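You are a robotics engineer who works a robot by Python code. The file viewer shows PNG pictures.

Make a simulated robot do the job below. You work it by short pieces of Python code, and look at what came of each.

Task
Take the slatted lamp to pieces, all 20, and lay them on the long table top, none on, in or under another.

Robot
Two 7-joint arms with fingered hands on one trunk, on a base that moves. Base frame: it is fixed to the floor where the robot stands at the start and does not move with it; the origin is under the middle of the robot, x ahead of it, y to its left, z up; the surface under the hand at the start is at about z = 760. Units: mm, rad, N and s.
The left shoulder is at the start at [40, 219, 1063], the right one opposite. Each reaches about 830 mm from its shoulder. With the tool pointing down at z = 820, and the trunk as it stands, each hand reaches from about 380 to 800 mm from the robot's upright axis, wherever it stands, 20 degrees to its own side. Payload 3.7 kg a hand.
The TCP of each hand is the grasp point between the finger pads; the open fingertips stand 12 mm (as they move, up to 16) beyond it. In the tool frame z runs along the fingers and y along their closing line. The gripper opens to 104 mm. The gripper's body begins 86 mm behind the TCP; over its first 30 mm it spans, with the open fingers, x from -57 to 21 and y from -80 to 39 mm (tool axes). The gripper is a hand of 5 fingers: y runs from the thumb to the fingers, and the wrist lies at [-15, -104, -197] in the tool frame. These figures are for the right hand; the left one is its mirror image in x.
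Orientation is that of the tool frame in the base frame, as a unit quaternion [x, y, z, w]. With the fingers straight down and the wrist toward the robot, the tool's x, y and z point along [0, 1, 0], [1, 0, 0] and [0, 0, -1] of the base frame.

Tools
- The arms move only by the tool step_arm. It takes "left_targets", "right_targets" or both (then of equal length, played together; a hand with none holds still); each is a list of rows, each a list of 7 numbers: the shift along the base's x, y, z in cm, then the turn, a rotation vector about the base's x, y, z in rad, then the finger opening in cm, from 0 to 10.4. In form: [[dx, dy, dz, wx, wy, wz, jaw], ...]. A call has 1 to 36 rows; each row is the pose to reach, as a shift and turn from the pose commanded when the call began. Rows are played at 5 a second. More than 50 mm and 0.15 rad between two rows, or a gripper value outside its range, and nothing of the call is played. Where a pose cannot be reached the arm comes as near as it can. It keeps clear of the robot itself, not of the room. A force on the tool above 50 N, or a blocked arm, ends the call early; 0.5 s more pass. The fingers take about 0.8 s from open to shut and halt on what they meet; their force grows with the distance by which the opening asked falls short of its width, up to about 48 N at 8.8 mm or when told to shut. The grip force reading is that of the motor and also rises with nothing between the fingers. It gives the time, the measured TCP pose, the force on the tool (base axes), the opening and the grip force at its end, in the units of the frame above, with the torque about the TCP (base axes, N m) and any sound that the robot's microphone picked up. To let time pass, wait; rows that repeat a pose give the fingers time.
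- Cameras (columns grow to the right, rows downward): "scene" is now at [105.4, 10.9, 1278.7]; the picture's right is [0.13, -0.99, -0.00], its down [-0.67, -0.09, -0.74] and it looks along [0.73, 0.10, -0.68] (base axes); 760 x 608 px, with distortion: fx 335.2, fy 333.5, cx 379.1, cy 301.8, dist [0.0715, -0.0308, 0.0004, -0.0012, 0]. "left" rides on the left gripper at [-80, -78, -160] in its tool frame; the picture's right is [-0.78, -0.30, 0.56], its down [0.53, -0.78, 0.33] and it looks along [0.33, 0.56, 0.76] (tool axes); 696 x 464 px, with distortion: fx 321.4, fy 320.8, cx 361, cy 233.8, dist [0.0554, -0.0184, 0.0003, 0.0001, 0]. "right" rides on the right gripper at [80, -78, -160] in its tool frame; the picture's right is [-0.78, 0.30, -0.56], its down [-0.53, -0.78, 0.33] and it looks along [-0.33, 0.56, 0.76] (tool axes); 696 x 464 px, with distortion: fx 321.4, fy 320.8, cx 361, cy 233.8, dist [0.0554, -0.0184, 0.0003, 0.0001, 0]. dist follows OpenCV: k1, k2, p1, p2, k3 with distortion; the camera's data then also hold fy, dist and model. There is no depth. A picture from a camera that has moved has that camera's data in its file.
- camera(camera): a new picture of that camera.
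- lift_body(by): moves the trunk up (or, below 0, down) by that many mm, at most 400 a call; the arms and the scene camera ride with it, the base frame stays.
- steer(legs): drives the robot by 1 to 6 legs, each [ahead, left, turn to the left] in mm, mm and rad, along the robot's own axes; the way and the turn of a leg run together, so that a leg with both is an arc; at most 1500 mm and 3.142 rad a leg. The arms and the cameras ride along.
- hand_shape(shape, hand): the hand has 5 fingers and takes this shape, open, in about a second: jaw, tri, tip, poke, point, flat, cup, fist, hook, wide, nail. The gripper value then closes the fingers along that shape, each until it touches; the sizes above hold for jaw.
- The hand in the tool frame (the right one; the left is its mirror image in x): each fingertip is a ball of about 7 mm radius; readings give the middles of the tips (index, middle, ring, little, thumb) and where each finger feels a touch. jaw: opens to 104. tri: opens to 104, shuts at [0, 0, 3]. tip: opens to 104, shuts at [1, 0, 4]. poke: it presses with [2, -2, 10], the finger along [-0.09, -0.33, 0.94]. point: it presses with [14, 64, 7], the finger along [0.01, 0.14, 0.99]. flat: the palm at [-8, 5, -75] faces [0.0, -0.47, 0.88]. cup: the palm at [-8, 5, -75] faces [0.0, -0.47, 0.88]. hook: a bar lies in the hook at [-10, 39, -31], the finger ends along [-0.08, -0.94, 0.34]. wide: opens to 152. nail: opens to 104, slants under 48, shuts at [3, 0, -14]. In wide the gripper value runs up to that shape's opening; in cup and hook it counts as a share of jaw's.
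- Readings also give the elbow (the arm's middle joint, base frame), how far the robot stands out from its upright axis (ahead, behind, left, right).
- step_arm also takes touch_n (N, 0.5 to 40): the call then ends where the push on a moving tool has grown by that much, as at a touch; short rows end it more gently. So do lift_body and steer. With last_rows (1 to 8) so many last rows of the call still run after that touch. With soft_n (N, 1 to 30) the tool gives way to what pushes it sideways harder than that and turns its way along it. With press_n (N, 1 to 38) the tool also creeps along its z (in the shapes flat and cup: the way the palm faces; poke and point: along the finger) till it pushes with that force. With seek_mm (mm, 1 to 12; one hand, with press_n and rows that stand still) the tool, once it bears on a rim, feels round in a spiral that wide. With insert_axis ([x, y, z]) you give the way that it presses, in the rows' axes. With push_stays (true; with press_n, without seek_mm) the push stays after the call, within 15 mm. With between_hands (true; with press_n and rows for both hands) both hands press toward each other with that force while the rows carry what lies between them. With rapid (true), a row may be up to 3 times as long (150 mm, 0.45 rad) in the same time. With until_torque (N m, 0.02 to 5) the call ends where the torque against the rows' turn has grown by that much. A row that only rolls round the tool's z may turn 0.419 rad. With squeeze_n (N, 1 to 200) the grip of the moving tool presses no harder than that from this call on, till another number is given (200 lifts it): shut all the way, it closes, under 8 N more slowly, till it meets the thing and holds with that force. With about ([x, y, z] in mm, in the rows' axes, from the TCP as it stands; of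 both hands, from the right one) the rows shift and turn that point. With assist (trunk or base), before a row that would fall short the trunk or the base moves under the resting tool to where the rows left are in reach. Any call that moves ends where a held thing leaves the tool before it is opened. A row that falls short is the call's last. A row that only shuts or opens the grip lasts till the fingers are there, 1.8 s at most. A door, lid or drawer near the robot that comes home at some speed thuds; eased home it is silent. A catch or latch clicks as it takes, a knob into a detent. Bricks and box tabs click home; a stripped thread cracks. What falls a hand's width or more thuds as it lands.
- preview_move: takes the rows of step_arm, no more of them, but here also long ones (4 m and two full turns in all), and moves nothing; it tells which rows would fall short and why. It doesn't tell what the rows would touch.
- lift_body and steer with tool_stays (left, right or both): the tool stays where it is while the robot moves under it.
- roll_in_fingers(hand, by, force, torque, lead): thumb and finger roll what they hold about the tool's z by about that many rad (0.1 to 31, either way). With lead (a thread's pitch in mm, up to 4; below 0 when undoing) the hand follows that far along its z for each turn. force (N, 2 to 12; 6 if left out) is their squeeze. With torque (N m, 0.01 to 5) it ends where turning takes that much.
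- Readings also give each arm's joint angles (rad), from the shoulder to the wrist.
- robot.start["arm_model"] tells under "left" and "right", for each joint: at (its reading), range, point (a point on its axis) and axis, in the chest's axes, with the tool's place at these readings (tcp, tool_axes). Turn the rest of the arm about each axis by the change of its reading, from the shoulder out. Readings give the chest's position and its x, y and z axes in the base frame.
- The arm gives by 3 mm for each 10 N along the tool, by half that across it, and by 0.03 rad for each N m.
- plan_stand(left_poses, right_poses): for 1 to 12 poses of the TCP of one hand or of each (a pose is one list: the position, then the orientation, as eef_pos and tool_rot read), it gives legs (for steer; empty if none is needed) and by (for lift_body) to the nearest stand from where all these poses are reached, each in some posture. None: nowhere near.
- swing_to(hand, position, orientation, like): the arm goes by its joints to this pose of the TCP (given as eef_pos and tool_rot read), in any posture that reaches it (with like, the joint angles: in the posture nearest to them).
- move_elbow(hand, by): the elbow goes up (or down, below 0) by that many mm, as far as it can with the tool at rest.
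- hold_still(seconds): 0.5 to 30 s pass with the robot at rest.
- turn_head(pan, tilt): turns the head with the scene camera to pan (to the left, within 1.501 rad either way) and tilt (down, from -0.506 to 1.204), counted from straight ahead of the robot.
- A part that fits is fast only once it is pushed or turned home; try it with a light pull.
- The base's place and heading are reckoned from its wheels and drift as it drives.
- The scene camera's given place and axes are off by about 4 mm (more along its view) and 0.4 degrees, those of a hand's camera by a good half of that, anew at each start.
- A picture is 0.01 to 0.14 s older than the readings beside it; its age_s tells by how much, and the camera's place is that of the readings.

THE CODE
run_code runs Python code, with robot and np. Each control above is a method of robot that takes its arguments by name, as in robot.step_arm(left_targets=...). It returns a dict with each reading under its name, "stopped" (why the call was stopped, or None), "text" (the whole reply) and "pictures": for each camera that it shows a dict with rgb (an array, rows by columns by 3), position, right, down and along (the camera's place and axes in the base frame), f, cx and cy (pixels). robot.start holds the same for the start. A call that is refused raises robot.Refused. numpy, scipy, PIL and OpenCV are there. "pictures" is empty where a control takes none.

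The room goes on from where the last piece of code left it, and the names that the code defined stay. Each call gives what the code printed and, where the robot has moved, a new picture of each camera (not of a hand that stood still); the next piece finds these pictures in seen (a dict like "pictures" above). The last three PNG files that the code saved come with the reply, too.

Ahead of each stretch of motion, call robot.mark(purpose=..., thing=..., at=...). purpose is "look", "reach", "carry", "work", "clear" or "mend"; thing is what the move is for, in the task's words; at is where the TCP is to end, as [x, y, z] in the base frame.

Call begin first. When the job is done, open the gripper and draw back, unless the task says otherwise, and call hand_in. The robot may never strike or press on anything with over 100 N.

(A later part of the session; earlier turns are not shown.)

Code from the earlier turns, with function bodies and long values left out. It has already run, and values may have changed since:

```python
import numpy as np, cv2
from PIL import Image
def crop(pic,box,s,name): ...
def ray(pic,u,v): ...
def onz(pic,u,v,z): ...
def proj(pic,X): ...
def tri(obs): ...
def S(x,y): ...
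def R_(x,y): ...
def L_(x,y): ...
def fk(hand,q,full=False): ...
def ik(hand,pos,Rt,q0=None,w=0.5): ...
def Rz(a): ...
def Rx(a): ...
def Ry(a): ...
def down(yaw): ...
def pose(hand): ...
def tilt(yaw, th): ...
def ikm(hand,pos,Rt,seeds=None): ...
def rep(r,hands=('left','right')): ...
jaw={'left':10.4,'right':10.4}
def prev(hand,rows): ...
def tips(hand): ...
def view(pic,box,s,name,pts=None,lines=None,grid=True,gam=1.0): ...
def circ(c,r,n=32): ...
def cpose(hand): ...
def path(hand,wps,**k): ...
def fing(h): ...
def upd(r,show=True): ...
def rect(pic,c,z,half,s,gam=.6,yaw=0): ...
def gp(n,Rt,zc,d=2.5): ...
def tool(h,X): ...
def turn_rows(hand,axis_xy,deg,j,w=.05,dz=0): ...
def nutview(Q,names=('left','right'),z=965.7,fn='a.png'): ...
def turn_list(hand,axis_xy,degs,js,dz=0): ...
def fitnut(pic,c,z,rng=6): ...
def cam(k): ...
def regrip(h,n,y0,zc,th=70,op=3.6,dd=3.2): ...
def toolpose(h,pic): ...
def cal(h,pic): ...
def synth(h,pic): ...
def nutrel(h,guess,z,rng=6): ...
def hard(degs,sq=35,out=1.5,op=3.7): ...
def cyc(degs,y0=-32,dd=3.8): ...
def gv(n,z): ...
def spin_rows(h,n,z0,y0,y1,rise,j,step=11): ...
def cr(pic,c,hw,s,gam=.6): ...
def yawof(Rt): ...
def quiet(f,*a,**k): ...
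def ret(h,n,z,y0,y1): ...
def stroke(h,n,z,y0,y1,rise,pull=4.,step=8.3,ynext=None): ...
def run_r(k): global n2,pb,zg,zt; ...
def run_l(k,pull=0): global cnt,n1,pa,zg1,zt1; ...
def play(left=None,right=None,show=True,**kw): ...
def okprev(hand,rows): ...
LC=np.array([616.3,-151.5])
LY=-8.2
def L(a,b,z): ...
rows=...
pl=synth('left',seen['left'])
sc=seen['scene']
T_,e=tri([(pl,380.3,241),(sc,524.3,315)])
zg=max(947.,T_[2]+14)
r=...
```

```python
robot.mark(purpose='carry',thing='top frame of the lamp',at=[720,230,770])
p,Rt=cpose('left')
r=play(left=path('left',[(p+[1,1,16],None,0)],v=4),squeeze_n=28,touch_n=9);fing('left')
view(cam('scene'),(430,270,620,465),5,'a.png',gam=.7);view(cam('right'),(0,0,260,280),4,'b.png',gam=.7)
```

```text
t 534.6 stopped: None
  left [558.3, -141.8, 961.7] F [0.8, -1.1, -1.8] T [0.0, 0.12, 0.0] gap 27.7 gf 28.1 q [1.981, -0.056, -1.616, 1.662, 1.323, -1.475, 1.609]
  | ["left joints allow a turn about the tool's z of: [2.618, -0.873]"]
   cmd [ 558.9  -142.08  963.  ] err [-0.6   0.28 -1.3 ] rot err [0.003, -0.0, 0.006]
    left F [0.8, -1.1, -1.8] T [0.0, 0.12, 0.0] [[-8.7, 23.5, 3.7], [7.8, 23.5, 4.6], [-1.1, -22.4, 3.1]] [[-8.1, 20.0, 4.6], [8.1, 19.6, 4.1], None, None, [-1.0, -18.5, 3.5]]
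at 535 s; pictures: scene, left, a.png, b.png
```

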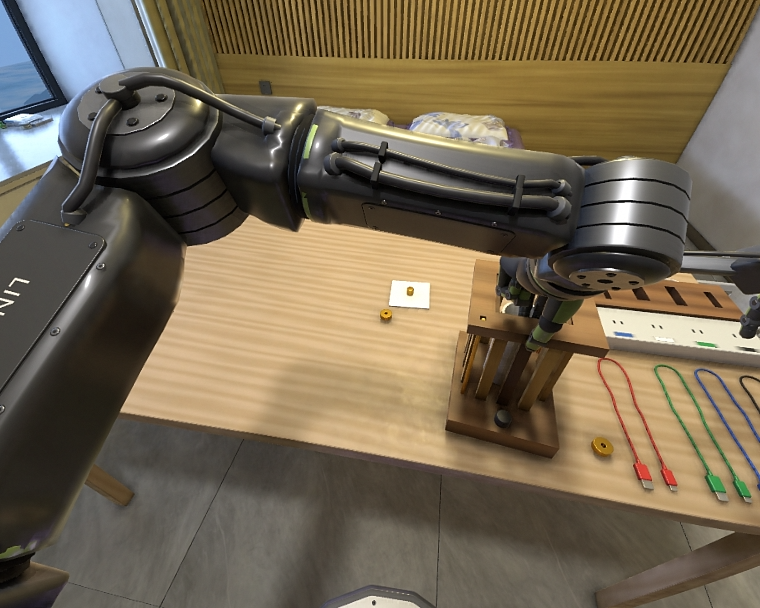

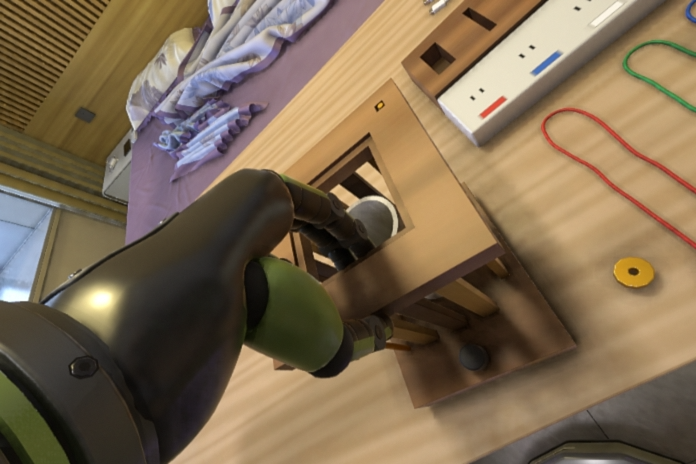

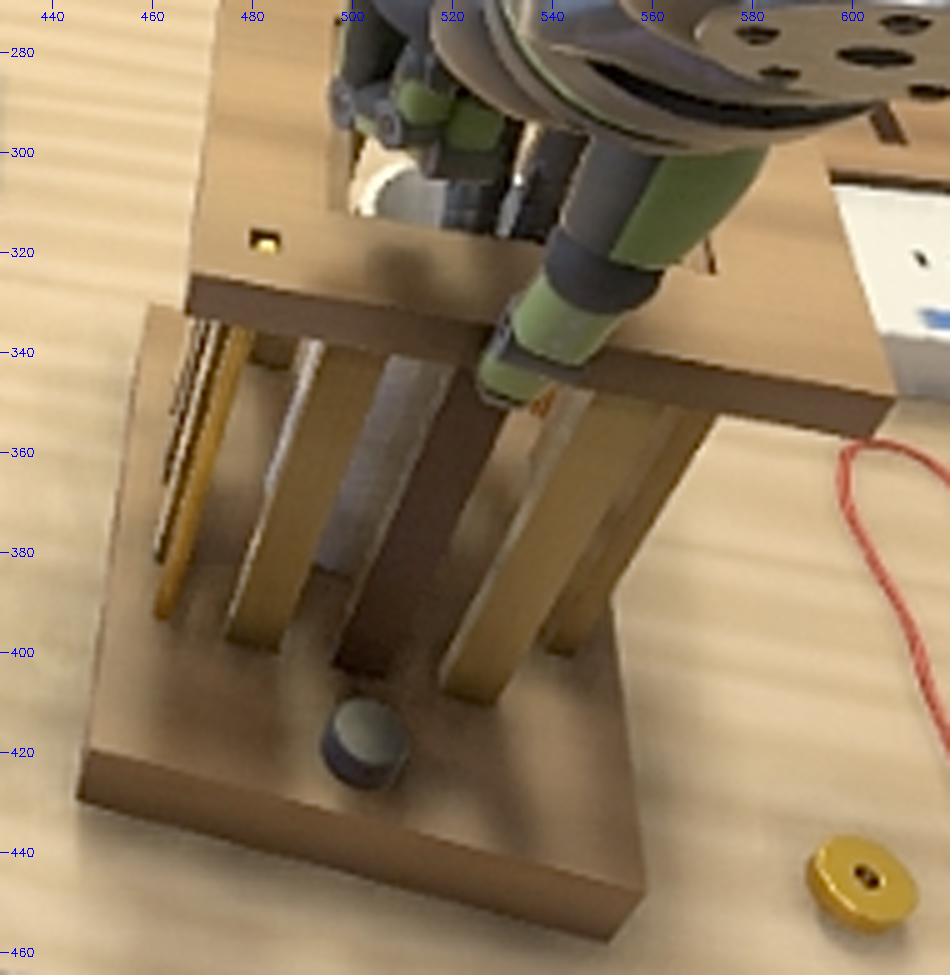

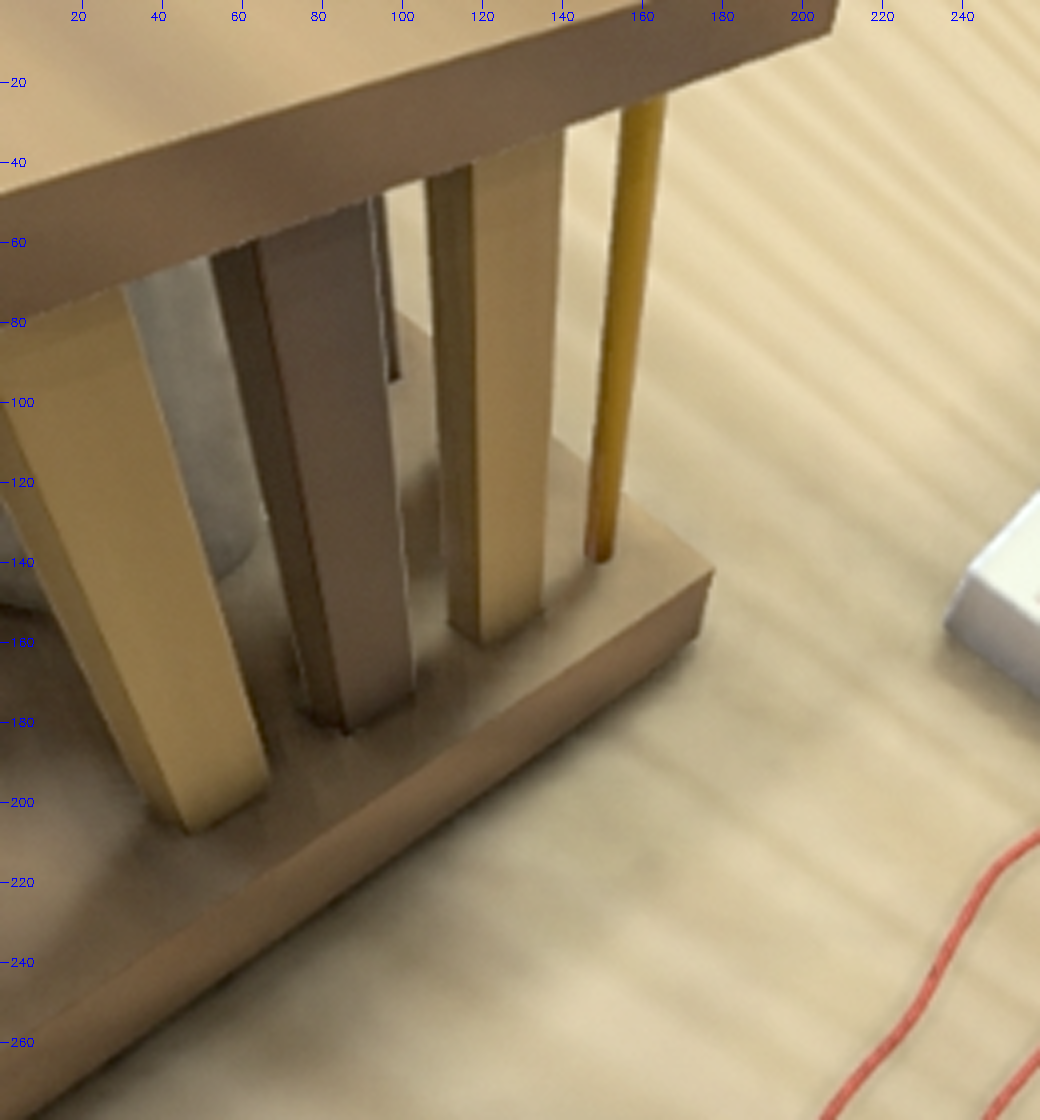

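```python
p,Rt=cpose('left')
r=play(left=path('left',[(p+[0,0,32],None,0)],v=8),touch_n=6,show=False);fing('left');print(r['stopped'])
if not r['stopped'] and r['left_contact_force'][2]>-3.5:
    rows=path('left',[([575,-100,1010],None,0),([660,130,1005],down(-3),0),([735,235,900],down(0),0),([735,235,790],down(0),0)],v=32,rnd=50)
    if okprev('left',rows):
        r=play(left=rows);fing('left')
        r=play(left=path('left',[([735,235,765],None,0)],v=6,ease=False),touch_n=3);fing('left')
```

```text
cmd [ 558.9  -142.08  995.  ] err [ 0.9   0.88 -0.7 ] rot err [0.003, -0.0, 0.006]
    left F [-0.3, -0.5, -2.2] T [0.02, 0.07, -0.05] [[-7.7, 24.6, 4.1], [8.9, 24.6, 4.1], [-0.9, -23.4, 3.1]] [[-9.6, 19.8, 4.1], [9.6, 19.5, 4.4], None, None, [-1.1, -18.6, 2.9]]
None
t 541.0 stopped: None
  left [734.1, 235.3, 788.8] F [0.3, -0.4, -0.8] T [-0.01, 0.11, 0.0] gap 27.9 gf 28.4 q [1.546, 0.815, -1.763, 1.595, 0.991, -0.948, 1.018]
  | ["left joints allow a turn about the tool's z of: [1.745, -2.094]"]
   cmd [735. 235. 790.] err [-0.9  0.3 -1.2] rot err [0.004, -0.001, 0.003]
    left F [0.3, -0.4, -0.8] T [-0.01, 0.11, 0.0] [[-7.7, 24.6, 4.1], [8.9, 24.6, 4.1], [0.8, -23.7, 2.3]] [[-8.2, 20.3, 3.9], [9.3, 19.9, 4.1], None, None, [0.1, -17.9, 3.3]]
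t 542.6 stopped: stopped in row 5 (left hand): the force on the tool changed by as much as was asked; the commanded pose now lies on the row's line, as far along as the tool got
  left [736.4, 236.4, 772.9] F [0.4, -0.1, 0.1] T [0.0, 0.0, -0.02] gap 28.2 gf 28.1 q [1.545, 0.805, -1.805, 1.581, 0.974, -0.908, 1.045]
  | ["left joints allow a turn about the tool's z of: [1.745, -2.094]", "stopped in row 5 (left hand): the force on the tool changed by as much as was asked; the commanded pose now lies on the row's line, as far along as the tool got"]
    left F [0.4, -0.1, 0.1] T [0.0, 0.0, -0.02] [[-7.9, 22.8, 4.2], [8.9, 24.6, 4.1], [0.8, -23.7, 2.3]] [[-8.3, 19.6, 3.7], [8.5, 19.3, 3.6], None, None, [0.3, -18.5, 2.7]]
at 543 s; pictures: scene, left
```

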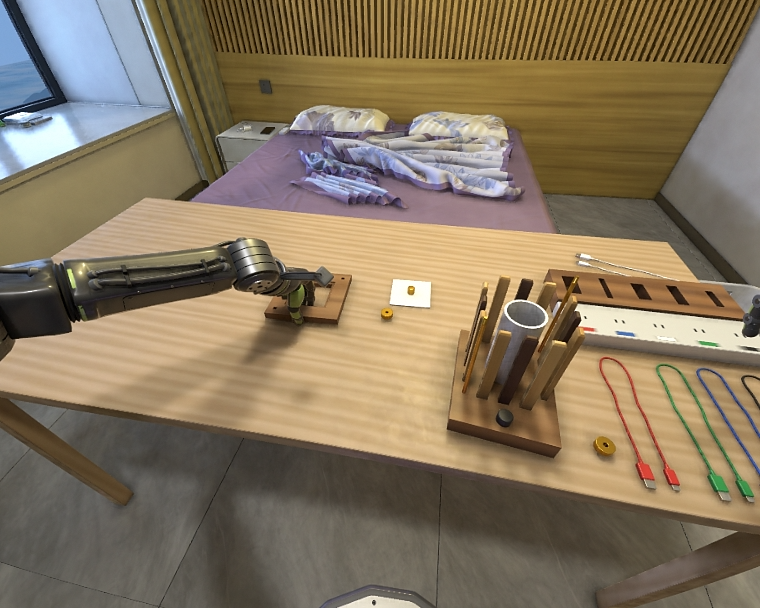

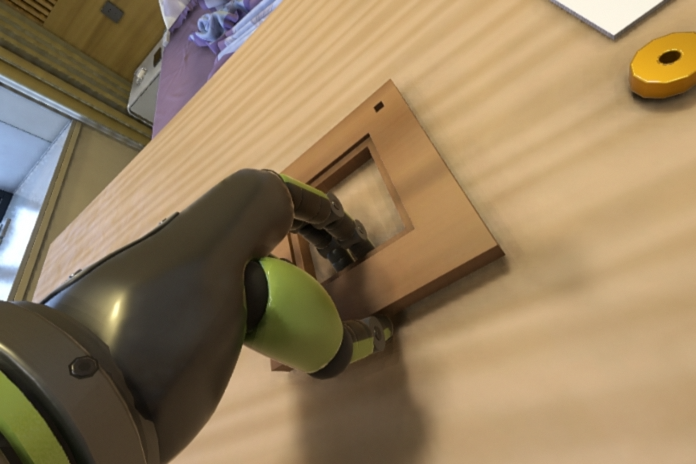

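```python
S20=cam('scene');R20=cam('right')
view(S20,(440,262,600,462),6,'a.png',gam=.75);view(R20,(0,0,260,280),4,'b.png',gam=.7)
Image.fromarray(rect(S20,LC,945,100,5,gam=.8,yaw=LY)).save('c.png')
```

```text
at 543 s; pictures: a.png, b.png, c.png
```

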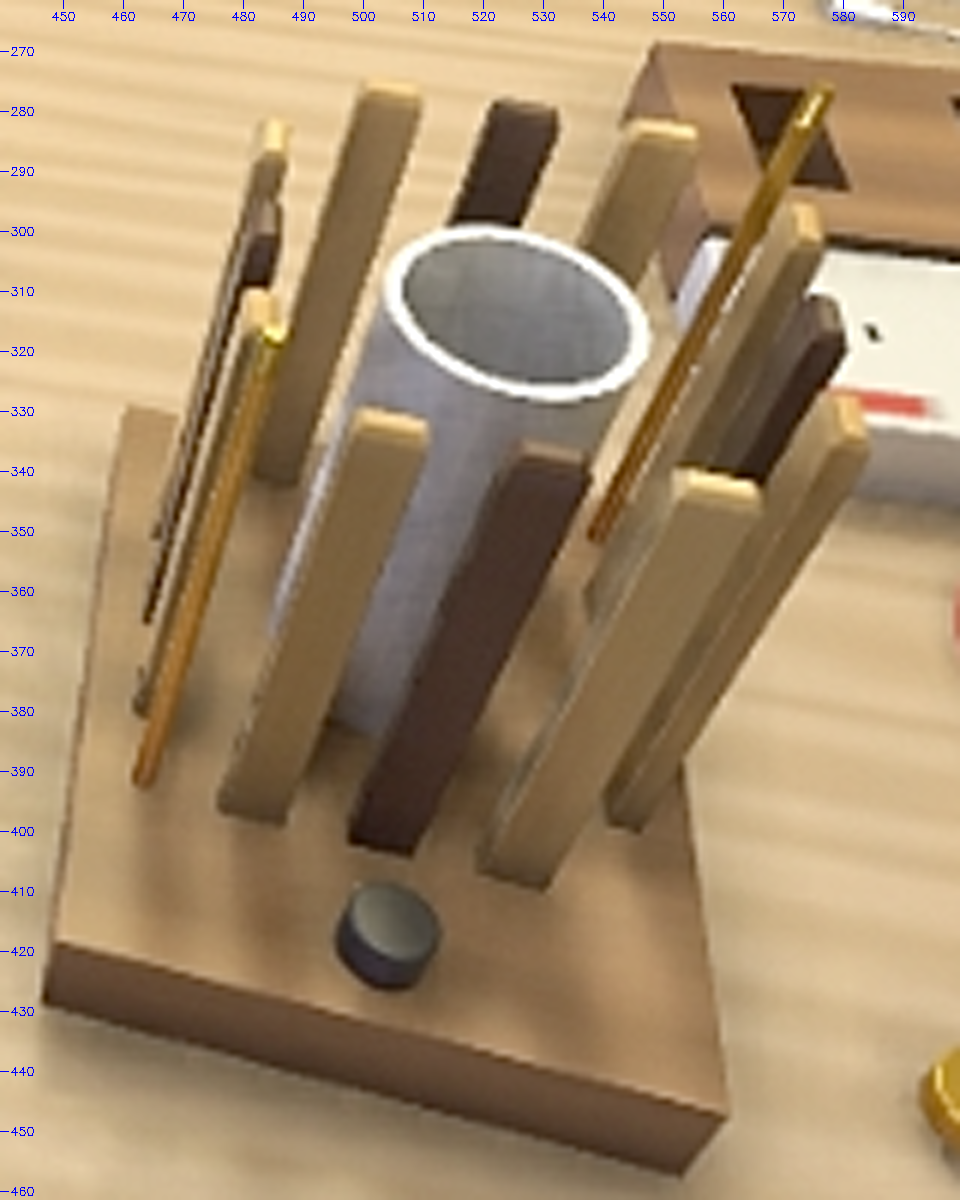

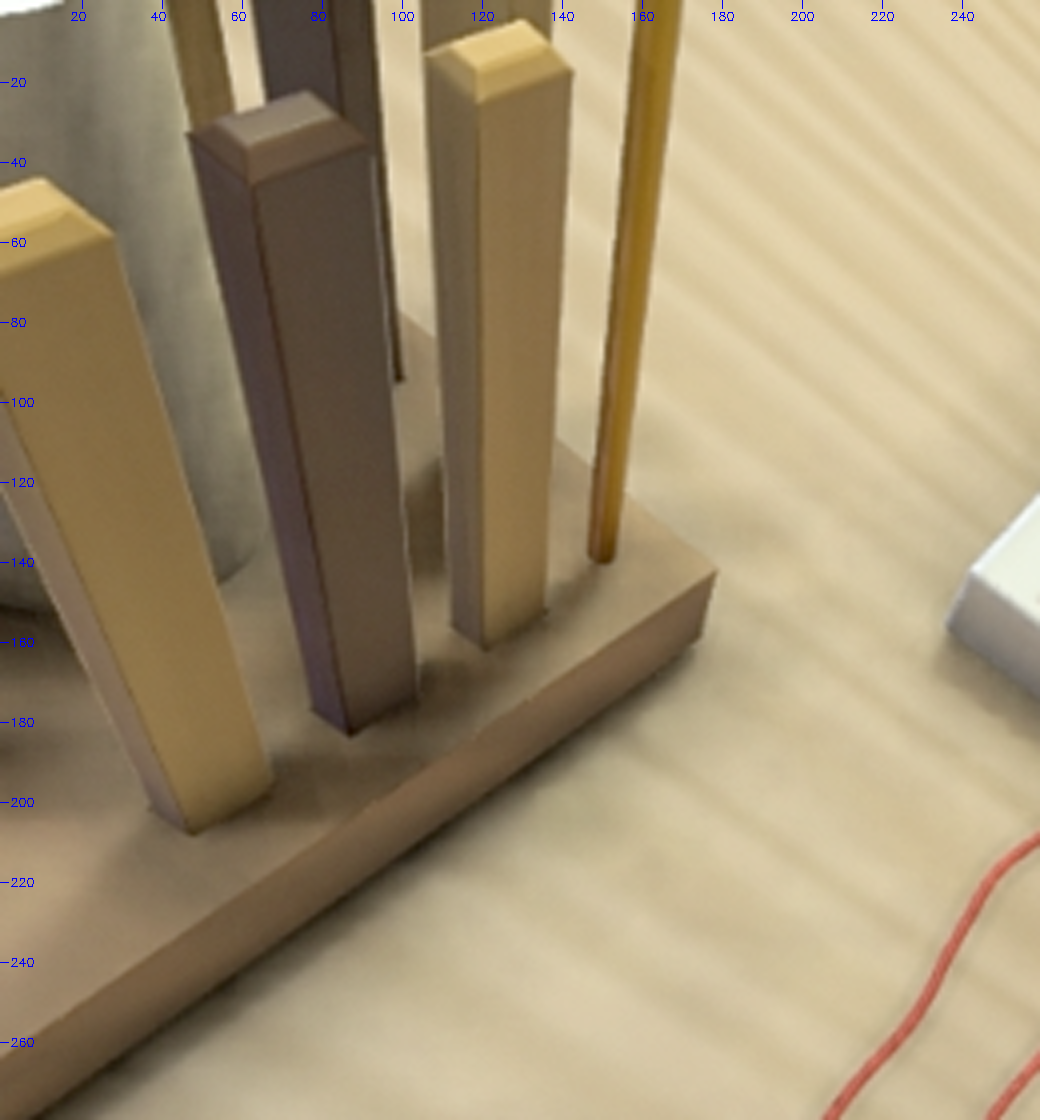

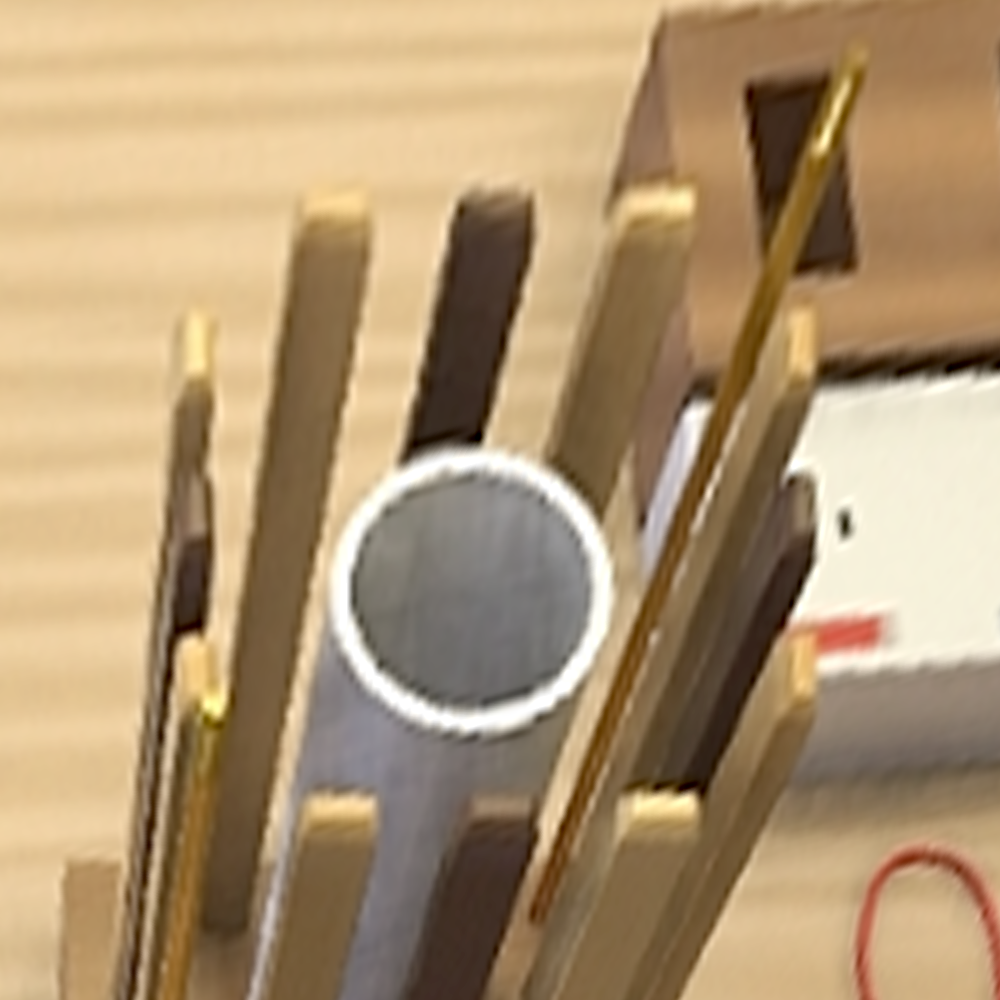

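```python
TC=np.array([615.3,-151.5])
for nm,pp,Rt in(('tube',gv(TC,922),down(LY-45)),('tube up',gv(TC,1100),down(LY-45)),('tube up2',np.array([630,0,1100.]),down(-40)),('place',np.array([780,430,890.]),down(0))):
    q,e,mg=ikm('left',pp,Rt);print(nm,q,round(e,1),round(mg,2))
for y in(20,120,300,450,560):
  for yaw in(-90,-70,-50):
    q,e,mg=ikm('left',np.array([530,y,772.]),tilt(yaw,-45));print(y,yaw,q,round(e,1),round(mg,2),fk('left',q,True)[2][3])
robot.mark(purpose='clear',thing='top frame of the lamp',at=[735,235,850])
p,Rt=cpose('left')
r=play(left=[[0,0,0,0,0,0,3.6],[0,0,0,0,0,0,4.2],[0,0,.1,0,0,0,5.2],[0,0,1.2,0,0,0,5.4]],show=False)
robot.mark(purpose='reach',thing='inner tube of the lamp',at=list(gv(TC,985)))
rows=path('left',[([730,225,880],None,6),([660,20,1010],down(-35),7),(gv(TC,1012),down(LY-45),7.2),(gv(TC,982),None,7.2)],v=42,rnd=45)
if okprev('left',rows): r=play(left=rows)
```

```text
tube [ 1.69  0.08 -1.5   1.47  1.37 -1.08  0.53] 0.0 0.48
tube up [ 2.03 -0.01 -1.41  1.15  1.75 -1.27  0.32] 0.0 0.39
tube up2 [ 2.05  0.41 -1.45  1.5   1.71 -1.32  0.49] 0.0 0.69
place [ 1.55  0.93 -1.41  1.06  1.4  -1.05  0.14] 0.0 0.95
20 -90 [ 1.1   0.73 -1.64  2.34  0.22 -0.94  0.07] 0.0 0.17 [400.04 417.33 940.5 ]
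20 -70 [ 1.1   0.52 -1.69  2.34  0.07 -1.41  0.39] 0.0 0.18 [430.78 361.87 922.9 ]
20 -50 [ 1.53  0.17 -2.06  2.23  0.37 -1.7   1.1 ] 0.0 0.28 [ 493.81  256.28 1032.56]
120 -90 [ 1.07  1.13 -1.61  2.4   0.32 -0.63 -0.1 ] 0.1 0.11 [312.6  498.12 980.14]
120 -70 [ 1.01  0.94 -1.61  2.47  0.05 -1.14  0.29] 0.1 0.04 [349.   465.5  946.85]
120 -50 [ 1.04  0.7  -1.66  2.43  0.01 -1.63  0.54] 0.1 0.08 [397.92 408.75 923.15]
300 -90 [ 1.2   1.64 -1.73  2.18  2.08 -0.24 -1.95] 0.1 0.33 [ 174.41  537.31 1052.47]
300 -70 [ 0.97  1.61 -1.56  2.36  0.15 -0.36  0.14] 0.1 0.16 [ 183.54  537.29 1050.81]
300 -50 [ 0.95  1.46 -1.57  2.47 -0.02 -0.9   0.48] 0.1 0.05 [ 221.58  532.92 1023.24]
450 -90 [ 0.96  1.74 -1.51  1.75 -0.29  0.68  0.38] 0.0 0.77 [ 151.22  535.49 1074.64]
450 -70 [ 0.85  1.81 -1.47  1.98 -0.09  0.22  0.38] 0.0 0.54 [ 136.7   532.1  1093.49]
450 -50 [ 1.01  1.8  -1.62  2.17 -0.01 -0.27  0.47] 0.0 0.35 [ 133.22  532.88 1081.56]
560 -90 [ 1.    1.65 -1.54  1.27 -0.23  1.05  0.26] 0.0 0.92 [ 174.11  537.29 1057.69]
560 -70 [ 0.93  1.78 -1.54  1.57 -0.07  0.59  0.35] 0.0 0.79 [ 141.25  533.82 1082.88]
560 -50 [ 0.93  1.84 -1.55  1.82  0.17  0.12  0.3 ] 0.0 0.7 [ 126.98  530.72 1092.81]
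   cmd [736.4 236.4 784.9] err [-1.5 -0.4 -1.3] rot err [-0.001, 0.001, -0.0]
t 548.0 stopped: None
  left [613.2, -152.7, 981.0] F [-0.6, 0.2, 0.5] T [0.03, -0.01, 0.02] gap 71.3 gf 0.1 q [1.852, 0.066, -1.52, 1.414, 1.552, -1.107, 0.497]
  | ["left joints allow a turn about the tool's z of: [1.222, -1.396]"]
   cmd [ 615.3 -151.5  982. ] err [-2.1 -1.2 -1. ] rot err [0.008, 0.007, 0.005]
at 548 s; pictures: scene, left
```

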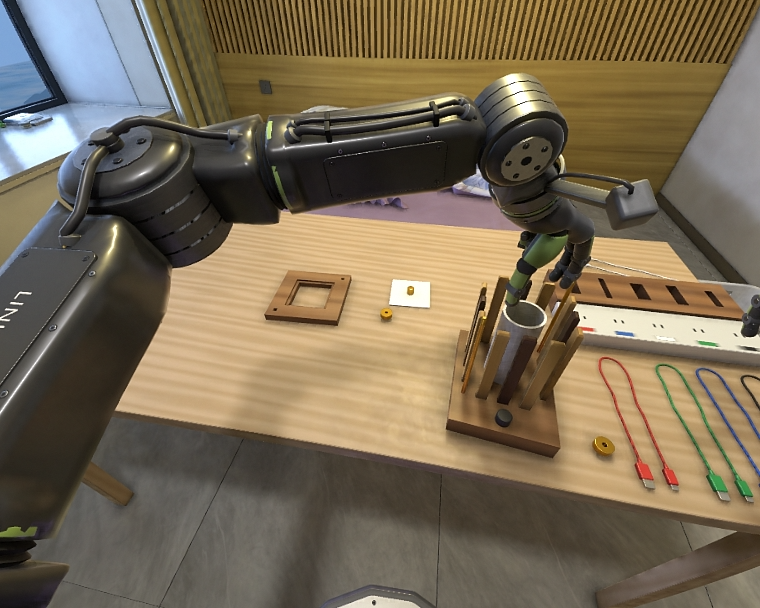

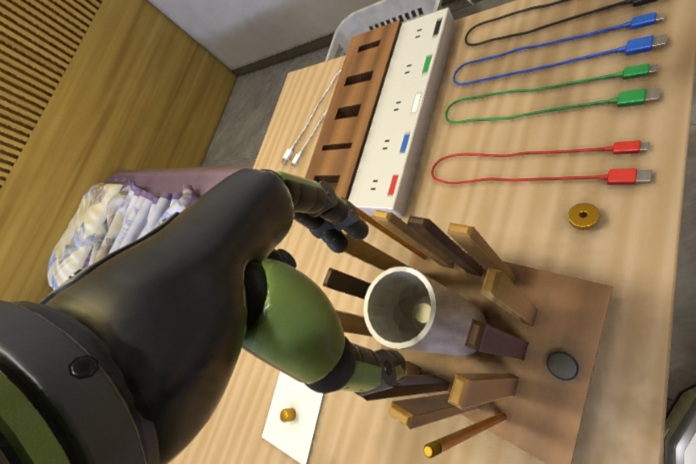

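```python
L21=synth('left',seen['left']);S21=seen['scene']
SL={}
for k,o in(('l',32),('m',0),('r',-32)): SL['F'+k]=(-60.5,o);SL['B'+k]=(60.5,o)
for k,o in(('n',-32),('m',0),('f',32)): SL['L'+k]=(o,60.5);SL['R'+k]=(o,-60.5)
def slatbox(k,z=945):
    a,b=SL[k];w,t=(4,8) if k[0] in'FB' else(8,4)
    return [L(a+i*w,b+j*t,z) for i,j in((1,1),(1,-1),(-1,-1),(-1,1),(1,1))]
view(L21,(310,190,590,464),3.8,'a.png',lines=[slatbox(k) for k in SL]+[circ([*TC,929],29),circ(L(-61,61,961),3),circ(L(61,-61,961),3)],gam=.75)
```

```text
at 548 s; pictures: a.png
```

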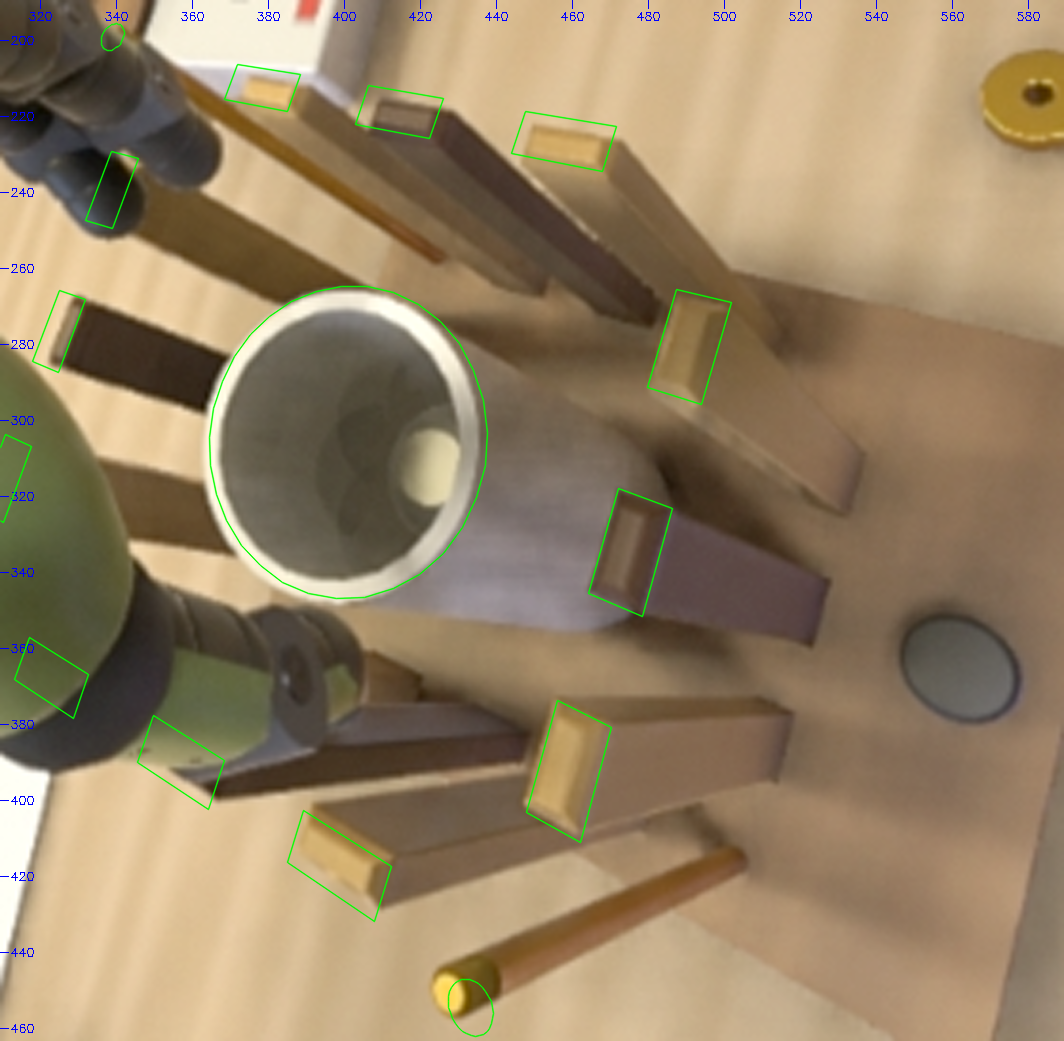

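```python
TC=np.array([616.,-150.8])
r=play(left=path('left',[(gv(TC,950),None,7.0),(gv(TC,921),None,7.0)],v=12,rnd=0),touch_n=3);fing('left')
if not r['stopped']:
    r=play(left=[[0,0,0,0,0,0,0.]]*2,squeeze_n=9);fing('left')
    if r['left_finger_gap']>40:
        robot.mark(purpose='carry',thing='inner tube of the lamp',at=[780,430,890])
        p,Rt=cpose('left')
        r=play(left=path('left',[(p+[0,0,25],None,0)],v=6),touch_n=5);fing('left')
```

```text
t 551.1 stopped: None
  left [616.4, -150.8, 919.5] F [-0.3, 0.5, 0.5] T [0.0, 0.0, 0.0] gap 70.6 gf 0.1 q [1.749, 0.084, -1.587, 1.478, 1.431, -1.025, 0.559]
  | ["left joints allow a turn about the tool's z of: [1.396, -1.571]"]
   cmd [ 616.  -150.8  921. ] err [ 0.4  0.  -1.5] rot err [0.008, 0.009, 0.005]
    left F [-0.3, 0.5, 0.5] T [0.0, 0.0, 0.0] [[-8.5, 42.3, 3.8], [8.8, 42.5, 4.5], [-0.3, -43.4, 2.6]] None
t 552.6 stopped: None
  left [616.3, -151.2, 919.3] F [0.5, -0.1, -0.2] T [-0.01, -0.01, -0.01] gap 50.5 gf 8.8 q [1.749, 0.082, -1.585, 1.478, 1.431, -1.025, 0.559]
  | ["left joints allow a turn about the tool's z of: [1.396, -1.571]"]
   cmd [ 616.  -150.8  921. ] err [ 0.3 -0.4 -1.7] rot err [0.008, 0.009, 0.005]
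    left F [0.5, -0.1, -0.2] T [-0.01, -0.01, -0.01] [[-9.6, 31.9, 4.0], [9.0, 33.0, 3.9], [-0.4, -34.7, 3.4]] [[-5.7, 26.9, 4.0], [9.2, 28.5, 3.8], None, None, [-0.1, -28.7, 3.0]]
t 554.4 stopped: None
  left [614.4, -151.3, 945.4] F [1.0, -0.1, -0.5] T [0.0, -0.02, -0.03] gap 49.0 gf 8.6 q [1.803, 0.08, -1.564, 1.457, 1.492, -1.054, 0.532]
  | ["left joints allow a turn about the tool's z of: [1.396, -1.571]"]
   cmd [ 616.  -150.8  946. ] err [-1.6 -0.5 -0.6] rot err [0.008, 0.009, 0.005]
    left F [1.0, -0.1, -0.5] T [0.0, -0.02, -0.03] [[-8.8, 31.1, 3.9], [9.0, 33.0, 3.9], [-0.4, -34.7, 3.4]] [[-7.2, 26.8, 4.3], [8.6, 28.2, 4.1], None, None, [0.1, -28.3, 2.8]]
at 554 s; pictures: scene, left
```

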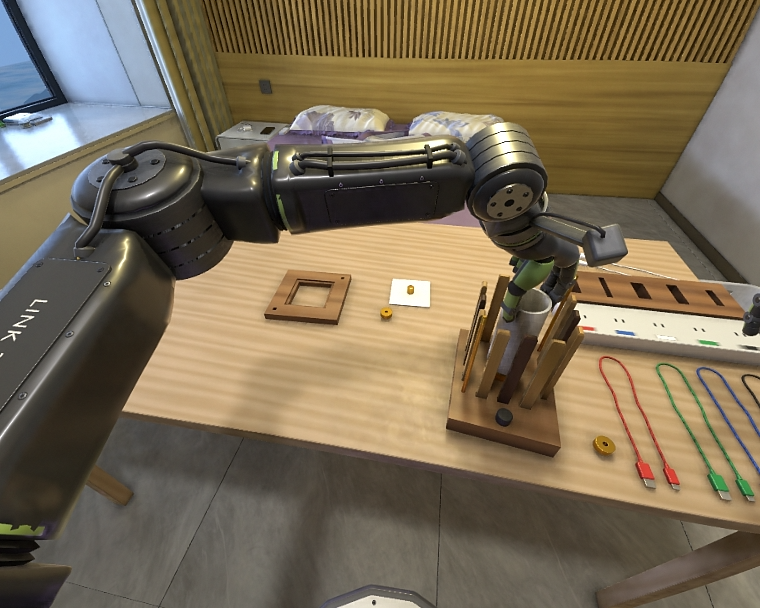

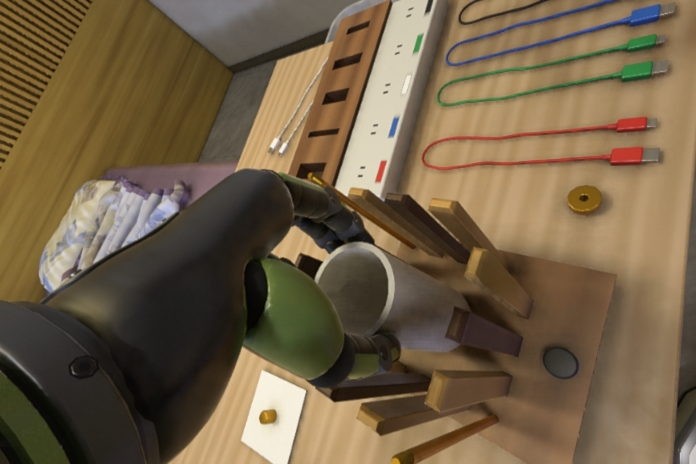

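```python
p,Rt=cpose('left')
rows=path('left',[(p+[0,0,70],None,0)],v=11)[:-2]
rows+= [[0,0,z,0,0,0,0.] for z in(8.2,10.,12.,14.,15.8,16.8,17.2)]
if okprev('left',rows): r=play(left=rows);fing('left')
view(cam('scene'),(430,170,620,465),4,'a.png',gam=.7);view(cam('right'),(0,0,260,280),4,'b.png',gam=.7)
```

```text
t 557.5 stopped: None
  left [614.9, -151.9, 1116.9] F [0.1, 0.0, -0.7] T [0.0, -0.03, 0.0] gap 49.0 gf 9.2 q [2.046, -0.028, -1.356, 1.1, 1.738, -1.333, 0.309]
  | ["left joints allow a turn about the tool's z of: [0.873, -1.047]"]
   cmd [ 616.  -150.8 1118. ] err [-1.1 -1.1 -1.1] rot err [0.008, 0.009, 0.005]
    left F [0.1, 0.0, -0.7] T [0.0, -0.03, 0.0] [[-8.8, 31.1, 3.9], [9.0, 33.0, 3.9], [-0.4, -34.7, 3.4]] [[-7.0, 27.8, 4.2], [8.9, 27.8, 4.5], None, None, [0.8, -29.5, 3.5]]
at 558 s; pictures: scene, left, a.png, b.png
```

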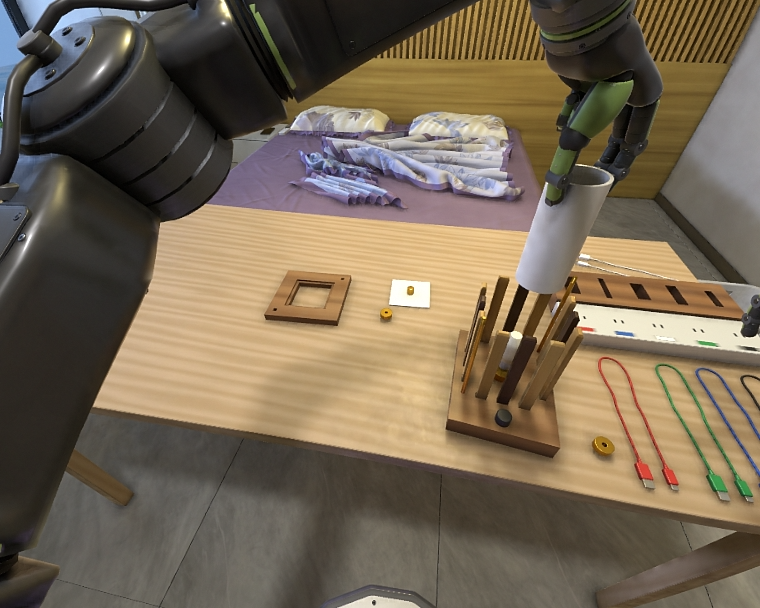

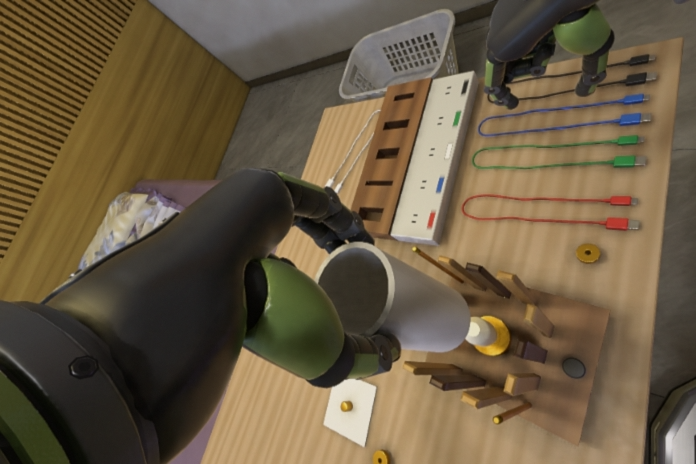

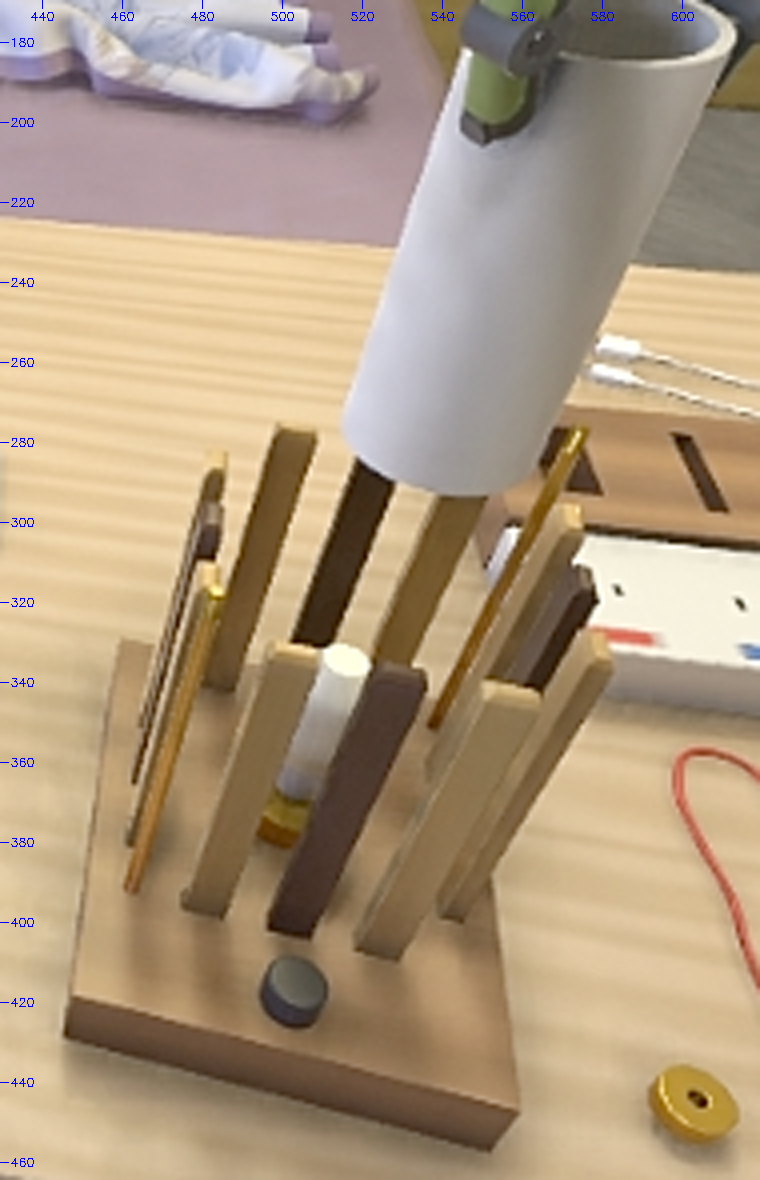

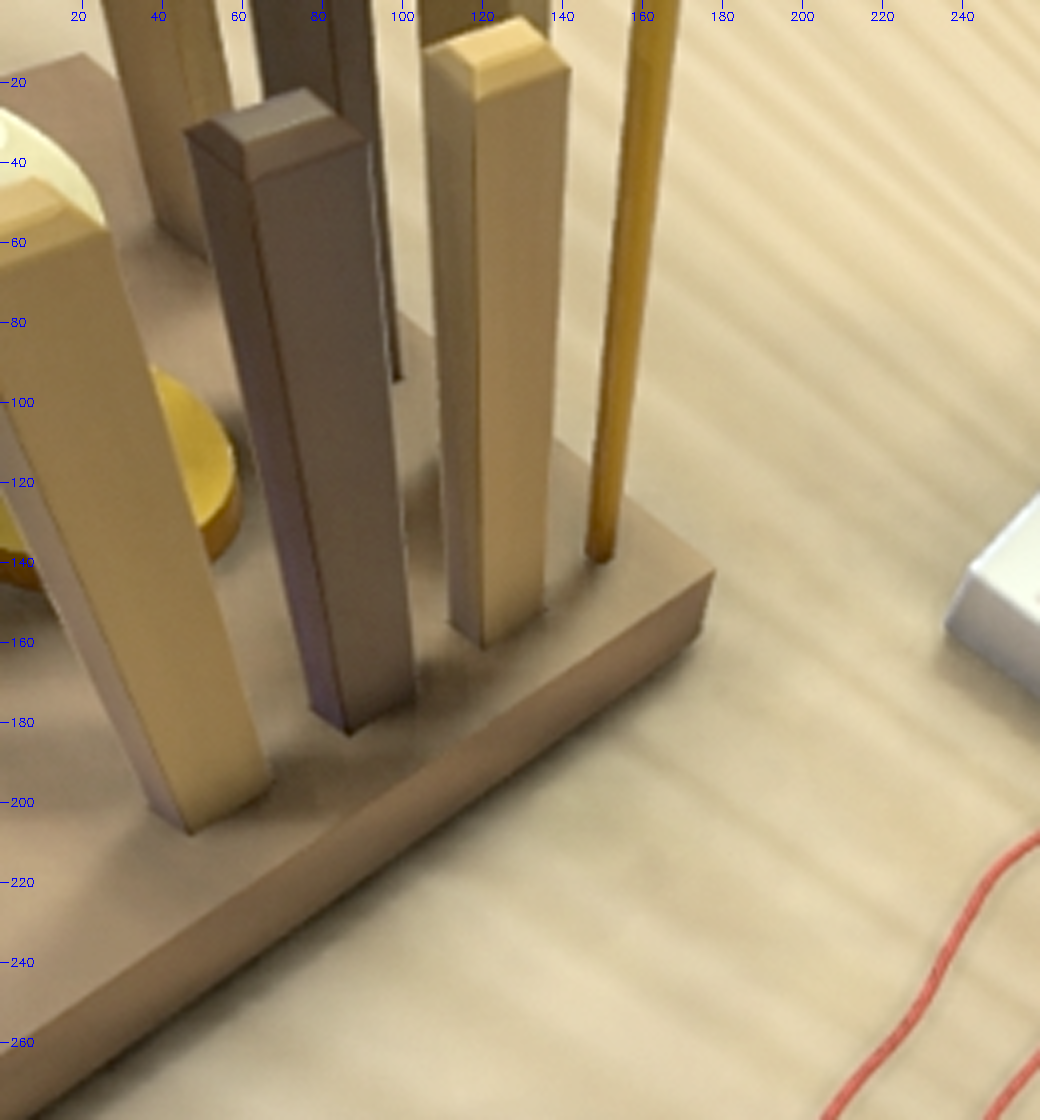

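```python
L22=synth('left',cam('left'))
rows=path('left',[([640,20,1120],down(-42),0),([760,400,1020],down(-5),0),([790,440,960],down(0),0),([790,440,908],down(0),0)],v=36,rnd=70)
if okprev('left',rows):
    r=play(left=rows);fing('left')
    r=play(left=path('left',[([790,440,878],None,0)],v=6,ease=False),touch_n=2.5);fing('left')
```

```text
t 562.5 stopped: None
  left [788.9, 439.9, 906.8] F [-0.1, -0.1, -0.9] T [-0.02, 0.03, 0.0] gap 49.3 gf 9.5 q [1.663, 0.894, -1.543, 0.97, 1.508, -1.045, 0.087]
  | ["left joints allow a turn about the tool's z of: [0.524, -1.571]"]
   cmd [790. 440. 908.] err [-1.1 -0.1 -1.2] rot err [0.003, 0.003, 0.004]
    left F [-0.1, -0.1, -0.9] T [-0.02, 0.03, 0.0] [[-8.8, 31.1, 3.9], [9.1, 32.1, 4.4], [-0.4, -34.7, 3.4]] [[-6.7, 27.1, 4.3], [9.0, 27.7, 3.8], None, None, [0.4, -28.2, 2.8]]
t 564.3 stopped: stopped in row 5 (left hand): the force on the tool changed by as much as was asked; the commanded pose now lies on the row's line, as far along as the tool got
  left [787.7, 439.7, 884.4] F [-0.1, 0.6, -0.5] T [0.01, -0.03, 0.01] gap 50.0 gf 9.2 q [1.613, 0.901, -1.534, 0.981, 1.497, -1.002, 0.094]
  | ["left joints allow a turn about the tool's z of: [0.524, -1.571]", "stopped in row 5 (left hand): the force on the tool changed by as much as was asked; the commanded pose now lies on the row's line, as far along as the tool got"]
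    left F [-0.1, 0.6, -0.5] T [0.01, -0.03, 0.01] [[-8.8, 31.1, 3.9], [9.1, 32.1, 4.4], [0.4, -34.4, 2.4]] [[-7.1, 27.7, 4.3], [8.5, 28.2, 4.5], None, None, [-0.6, -28.8, 1.4]]
at 564 s; pictures: scene, left
```

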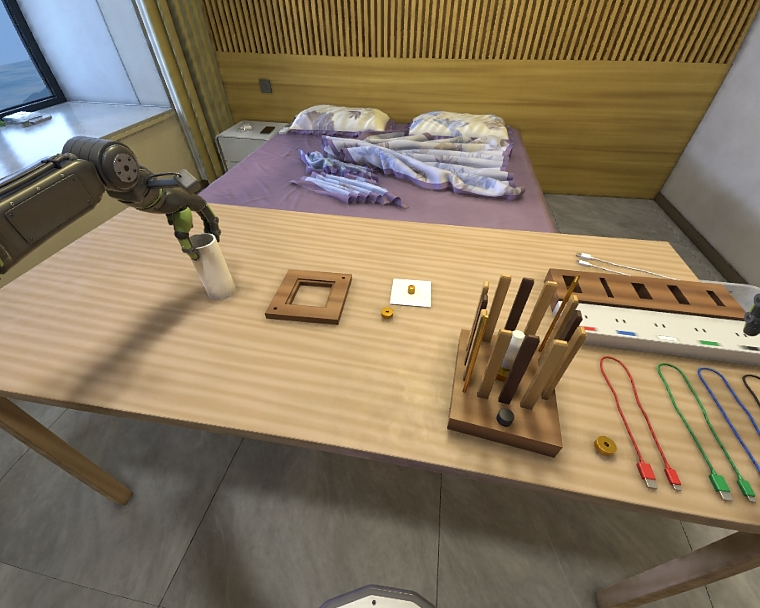

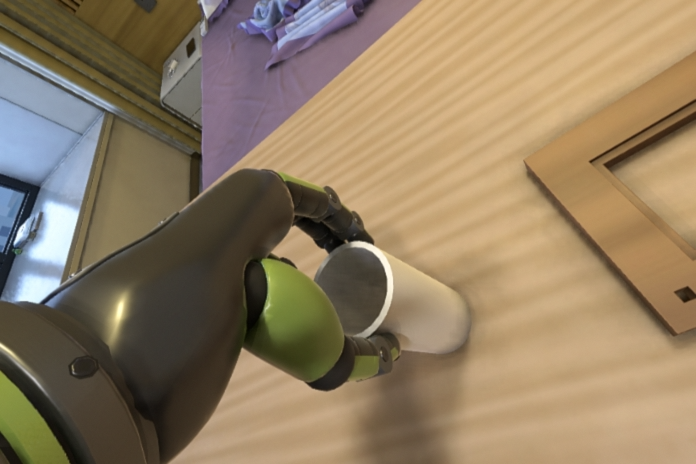

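```python
robot.mark(purpose='clear',thing='inner tube of the lamp',at=[780,430,960])
r=play(left=[[0,0,0,0,0,0,6.0],[0,0,0,0,0,0,7.0],[0,0,.6,0,0,0,7.8],[0,0,2.5,0,0,0,8.4],[-.5,-.5,5,0,0,0,9],[-1.5,-2,7,0,0,0,9.5]],show=False)
def sxy(k,z): return L(*SL[k],z)
def syaw(k): return LY if k[0] in'FB' else LY-90
robot.mark(purpose='reach',thing='slat of the lamp',at=list(sxy('Ln',936)))
r=upd(robot.hand_shape(shape='tip',hand='left'),False);jaw['left']=10.4
for k in SL:
    q,e,mg=ikm('left',sxy(k,936),down(syaw(k)));print(k,q,round(e,1),round(mg,2))
rows=path('left',[([690,200,1010],down(-45),6),(sxy('Ln',1005),down(syaw('Ln')),2.8),(sxy('Ln',975),None,2.6)],v=42,rnd=40)
if okprev('left',rows): r=play(left=rows)
pl=synth('left',cam('left'))
view(pl,(310,200,560,420),4.5,'a.png',lines=[slatbox(k) for k in SL],gam=.75)
```

```text
cmd [772.7 419.7 954.4] err [0.3 0.  0.5] rot err [0.001, -0.004, -0.0]
Fl [ 2.    0.02 -1.71  1.76  1.31 -1.39  1.65] 0.0 0.42
Bl [ 1.81 -0.07 -1.62  1.25  1.21 -1.34  1.24] 0.0 0.33
Fm [ 1.98 -0.08 -1.69  1.67  1.32 -1.41  1.65] 0.0 0.32
Bm [ 1.8  -0.17 -1.61  1.15  1.2  -1.35  1.23] 0.0 0.23
Fr [ 1.96 -0.18 -1.66  1.56  1.31 -1.44  1.64] 0.0 0.23
Br [ 1.79 -0.28 -1.59  1.02  1.19 -1.36  1.21] 0.1 0.12
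Ln [ 1.57  0.2  -1.3   1.38  1.85 -1.28 -0.55] 0.0 0.61
Rn [ 1.66 -0.13 -1.41  1.09  1.89 -1.17 -0.52] 0.0 0.27
Lm [ 1.58  0.14 -1.3   1.2   1.87 -1.31 -0.66] 0.0 0.54
Rm [ 1.67 -0.21 -1.42  0.87  1.95 -1.21 -0.67] 0.1 0.19
Lf [ 1.6   0.05 -1.3   0.99  1.9  -1.35 -0.79] 0.0 0.46
Rf [ 1.69 -0.34 -1.42  0.55  2.02 -1.28 -0.86] 0.3 0.06
t 572.1 stopped: None
  left [596.5, -88.1, 974.5] F [0.4, 0.2, -0.3] T [0.01, -0.01, 0.03] gap 29.1 gf 2.0 q [1.672, 0.201, -1.325, 1.335, 1.955, -1.3, -0.564]
  | ["left joints allow a turn about the tool's z of: [1.047, -2.967]"]
   cmd [593.26 -87.05 975.  ] err [ 3.24 -1.05 -0.5 ] rot err [-0.002, 0.004, -0.003]
at 572 s; pictures: scene, left, a.png
```

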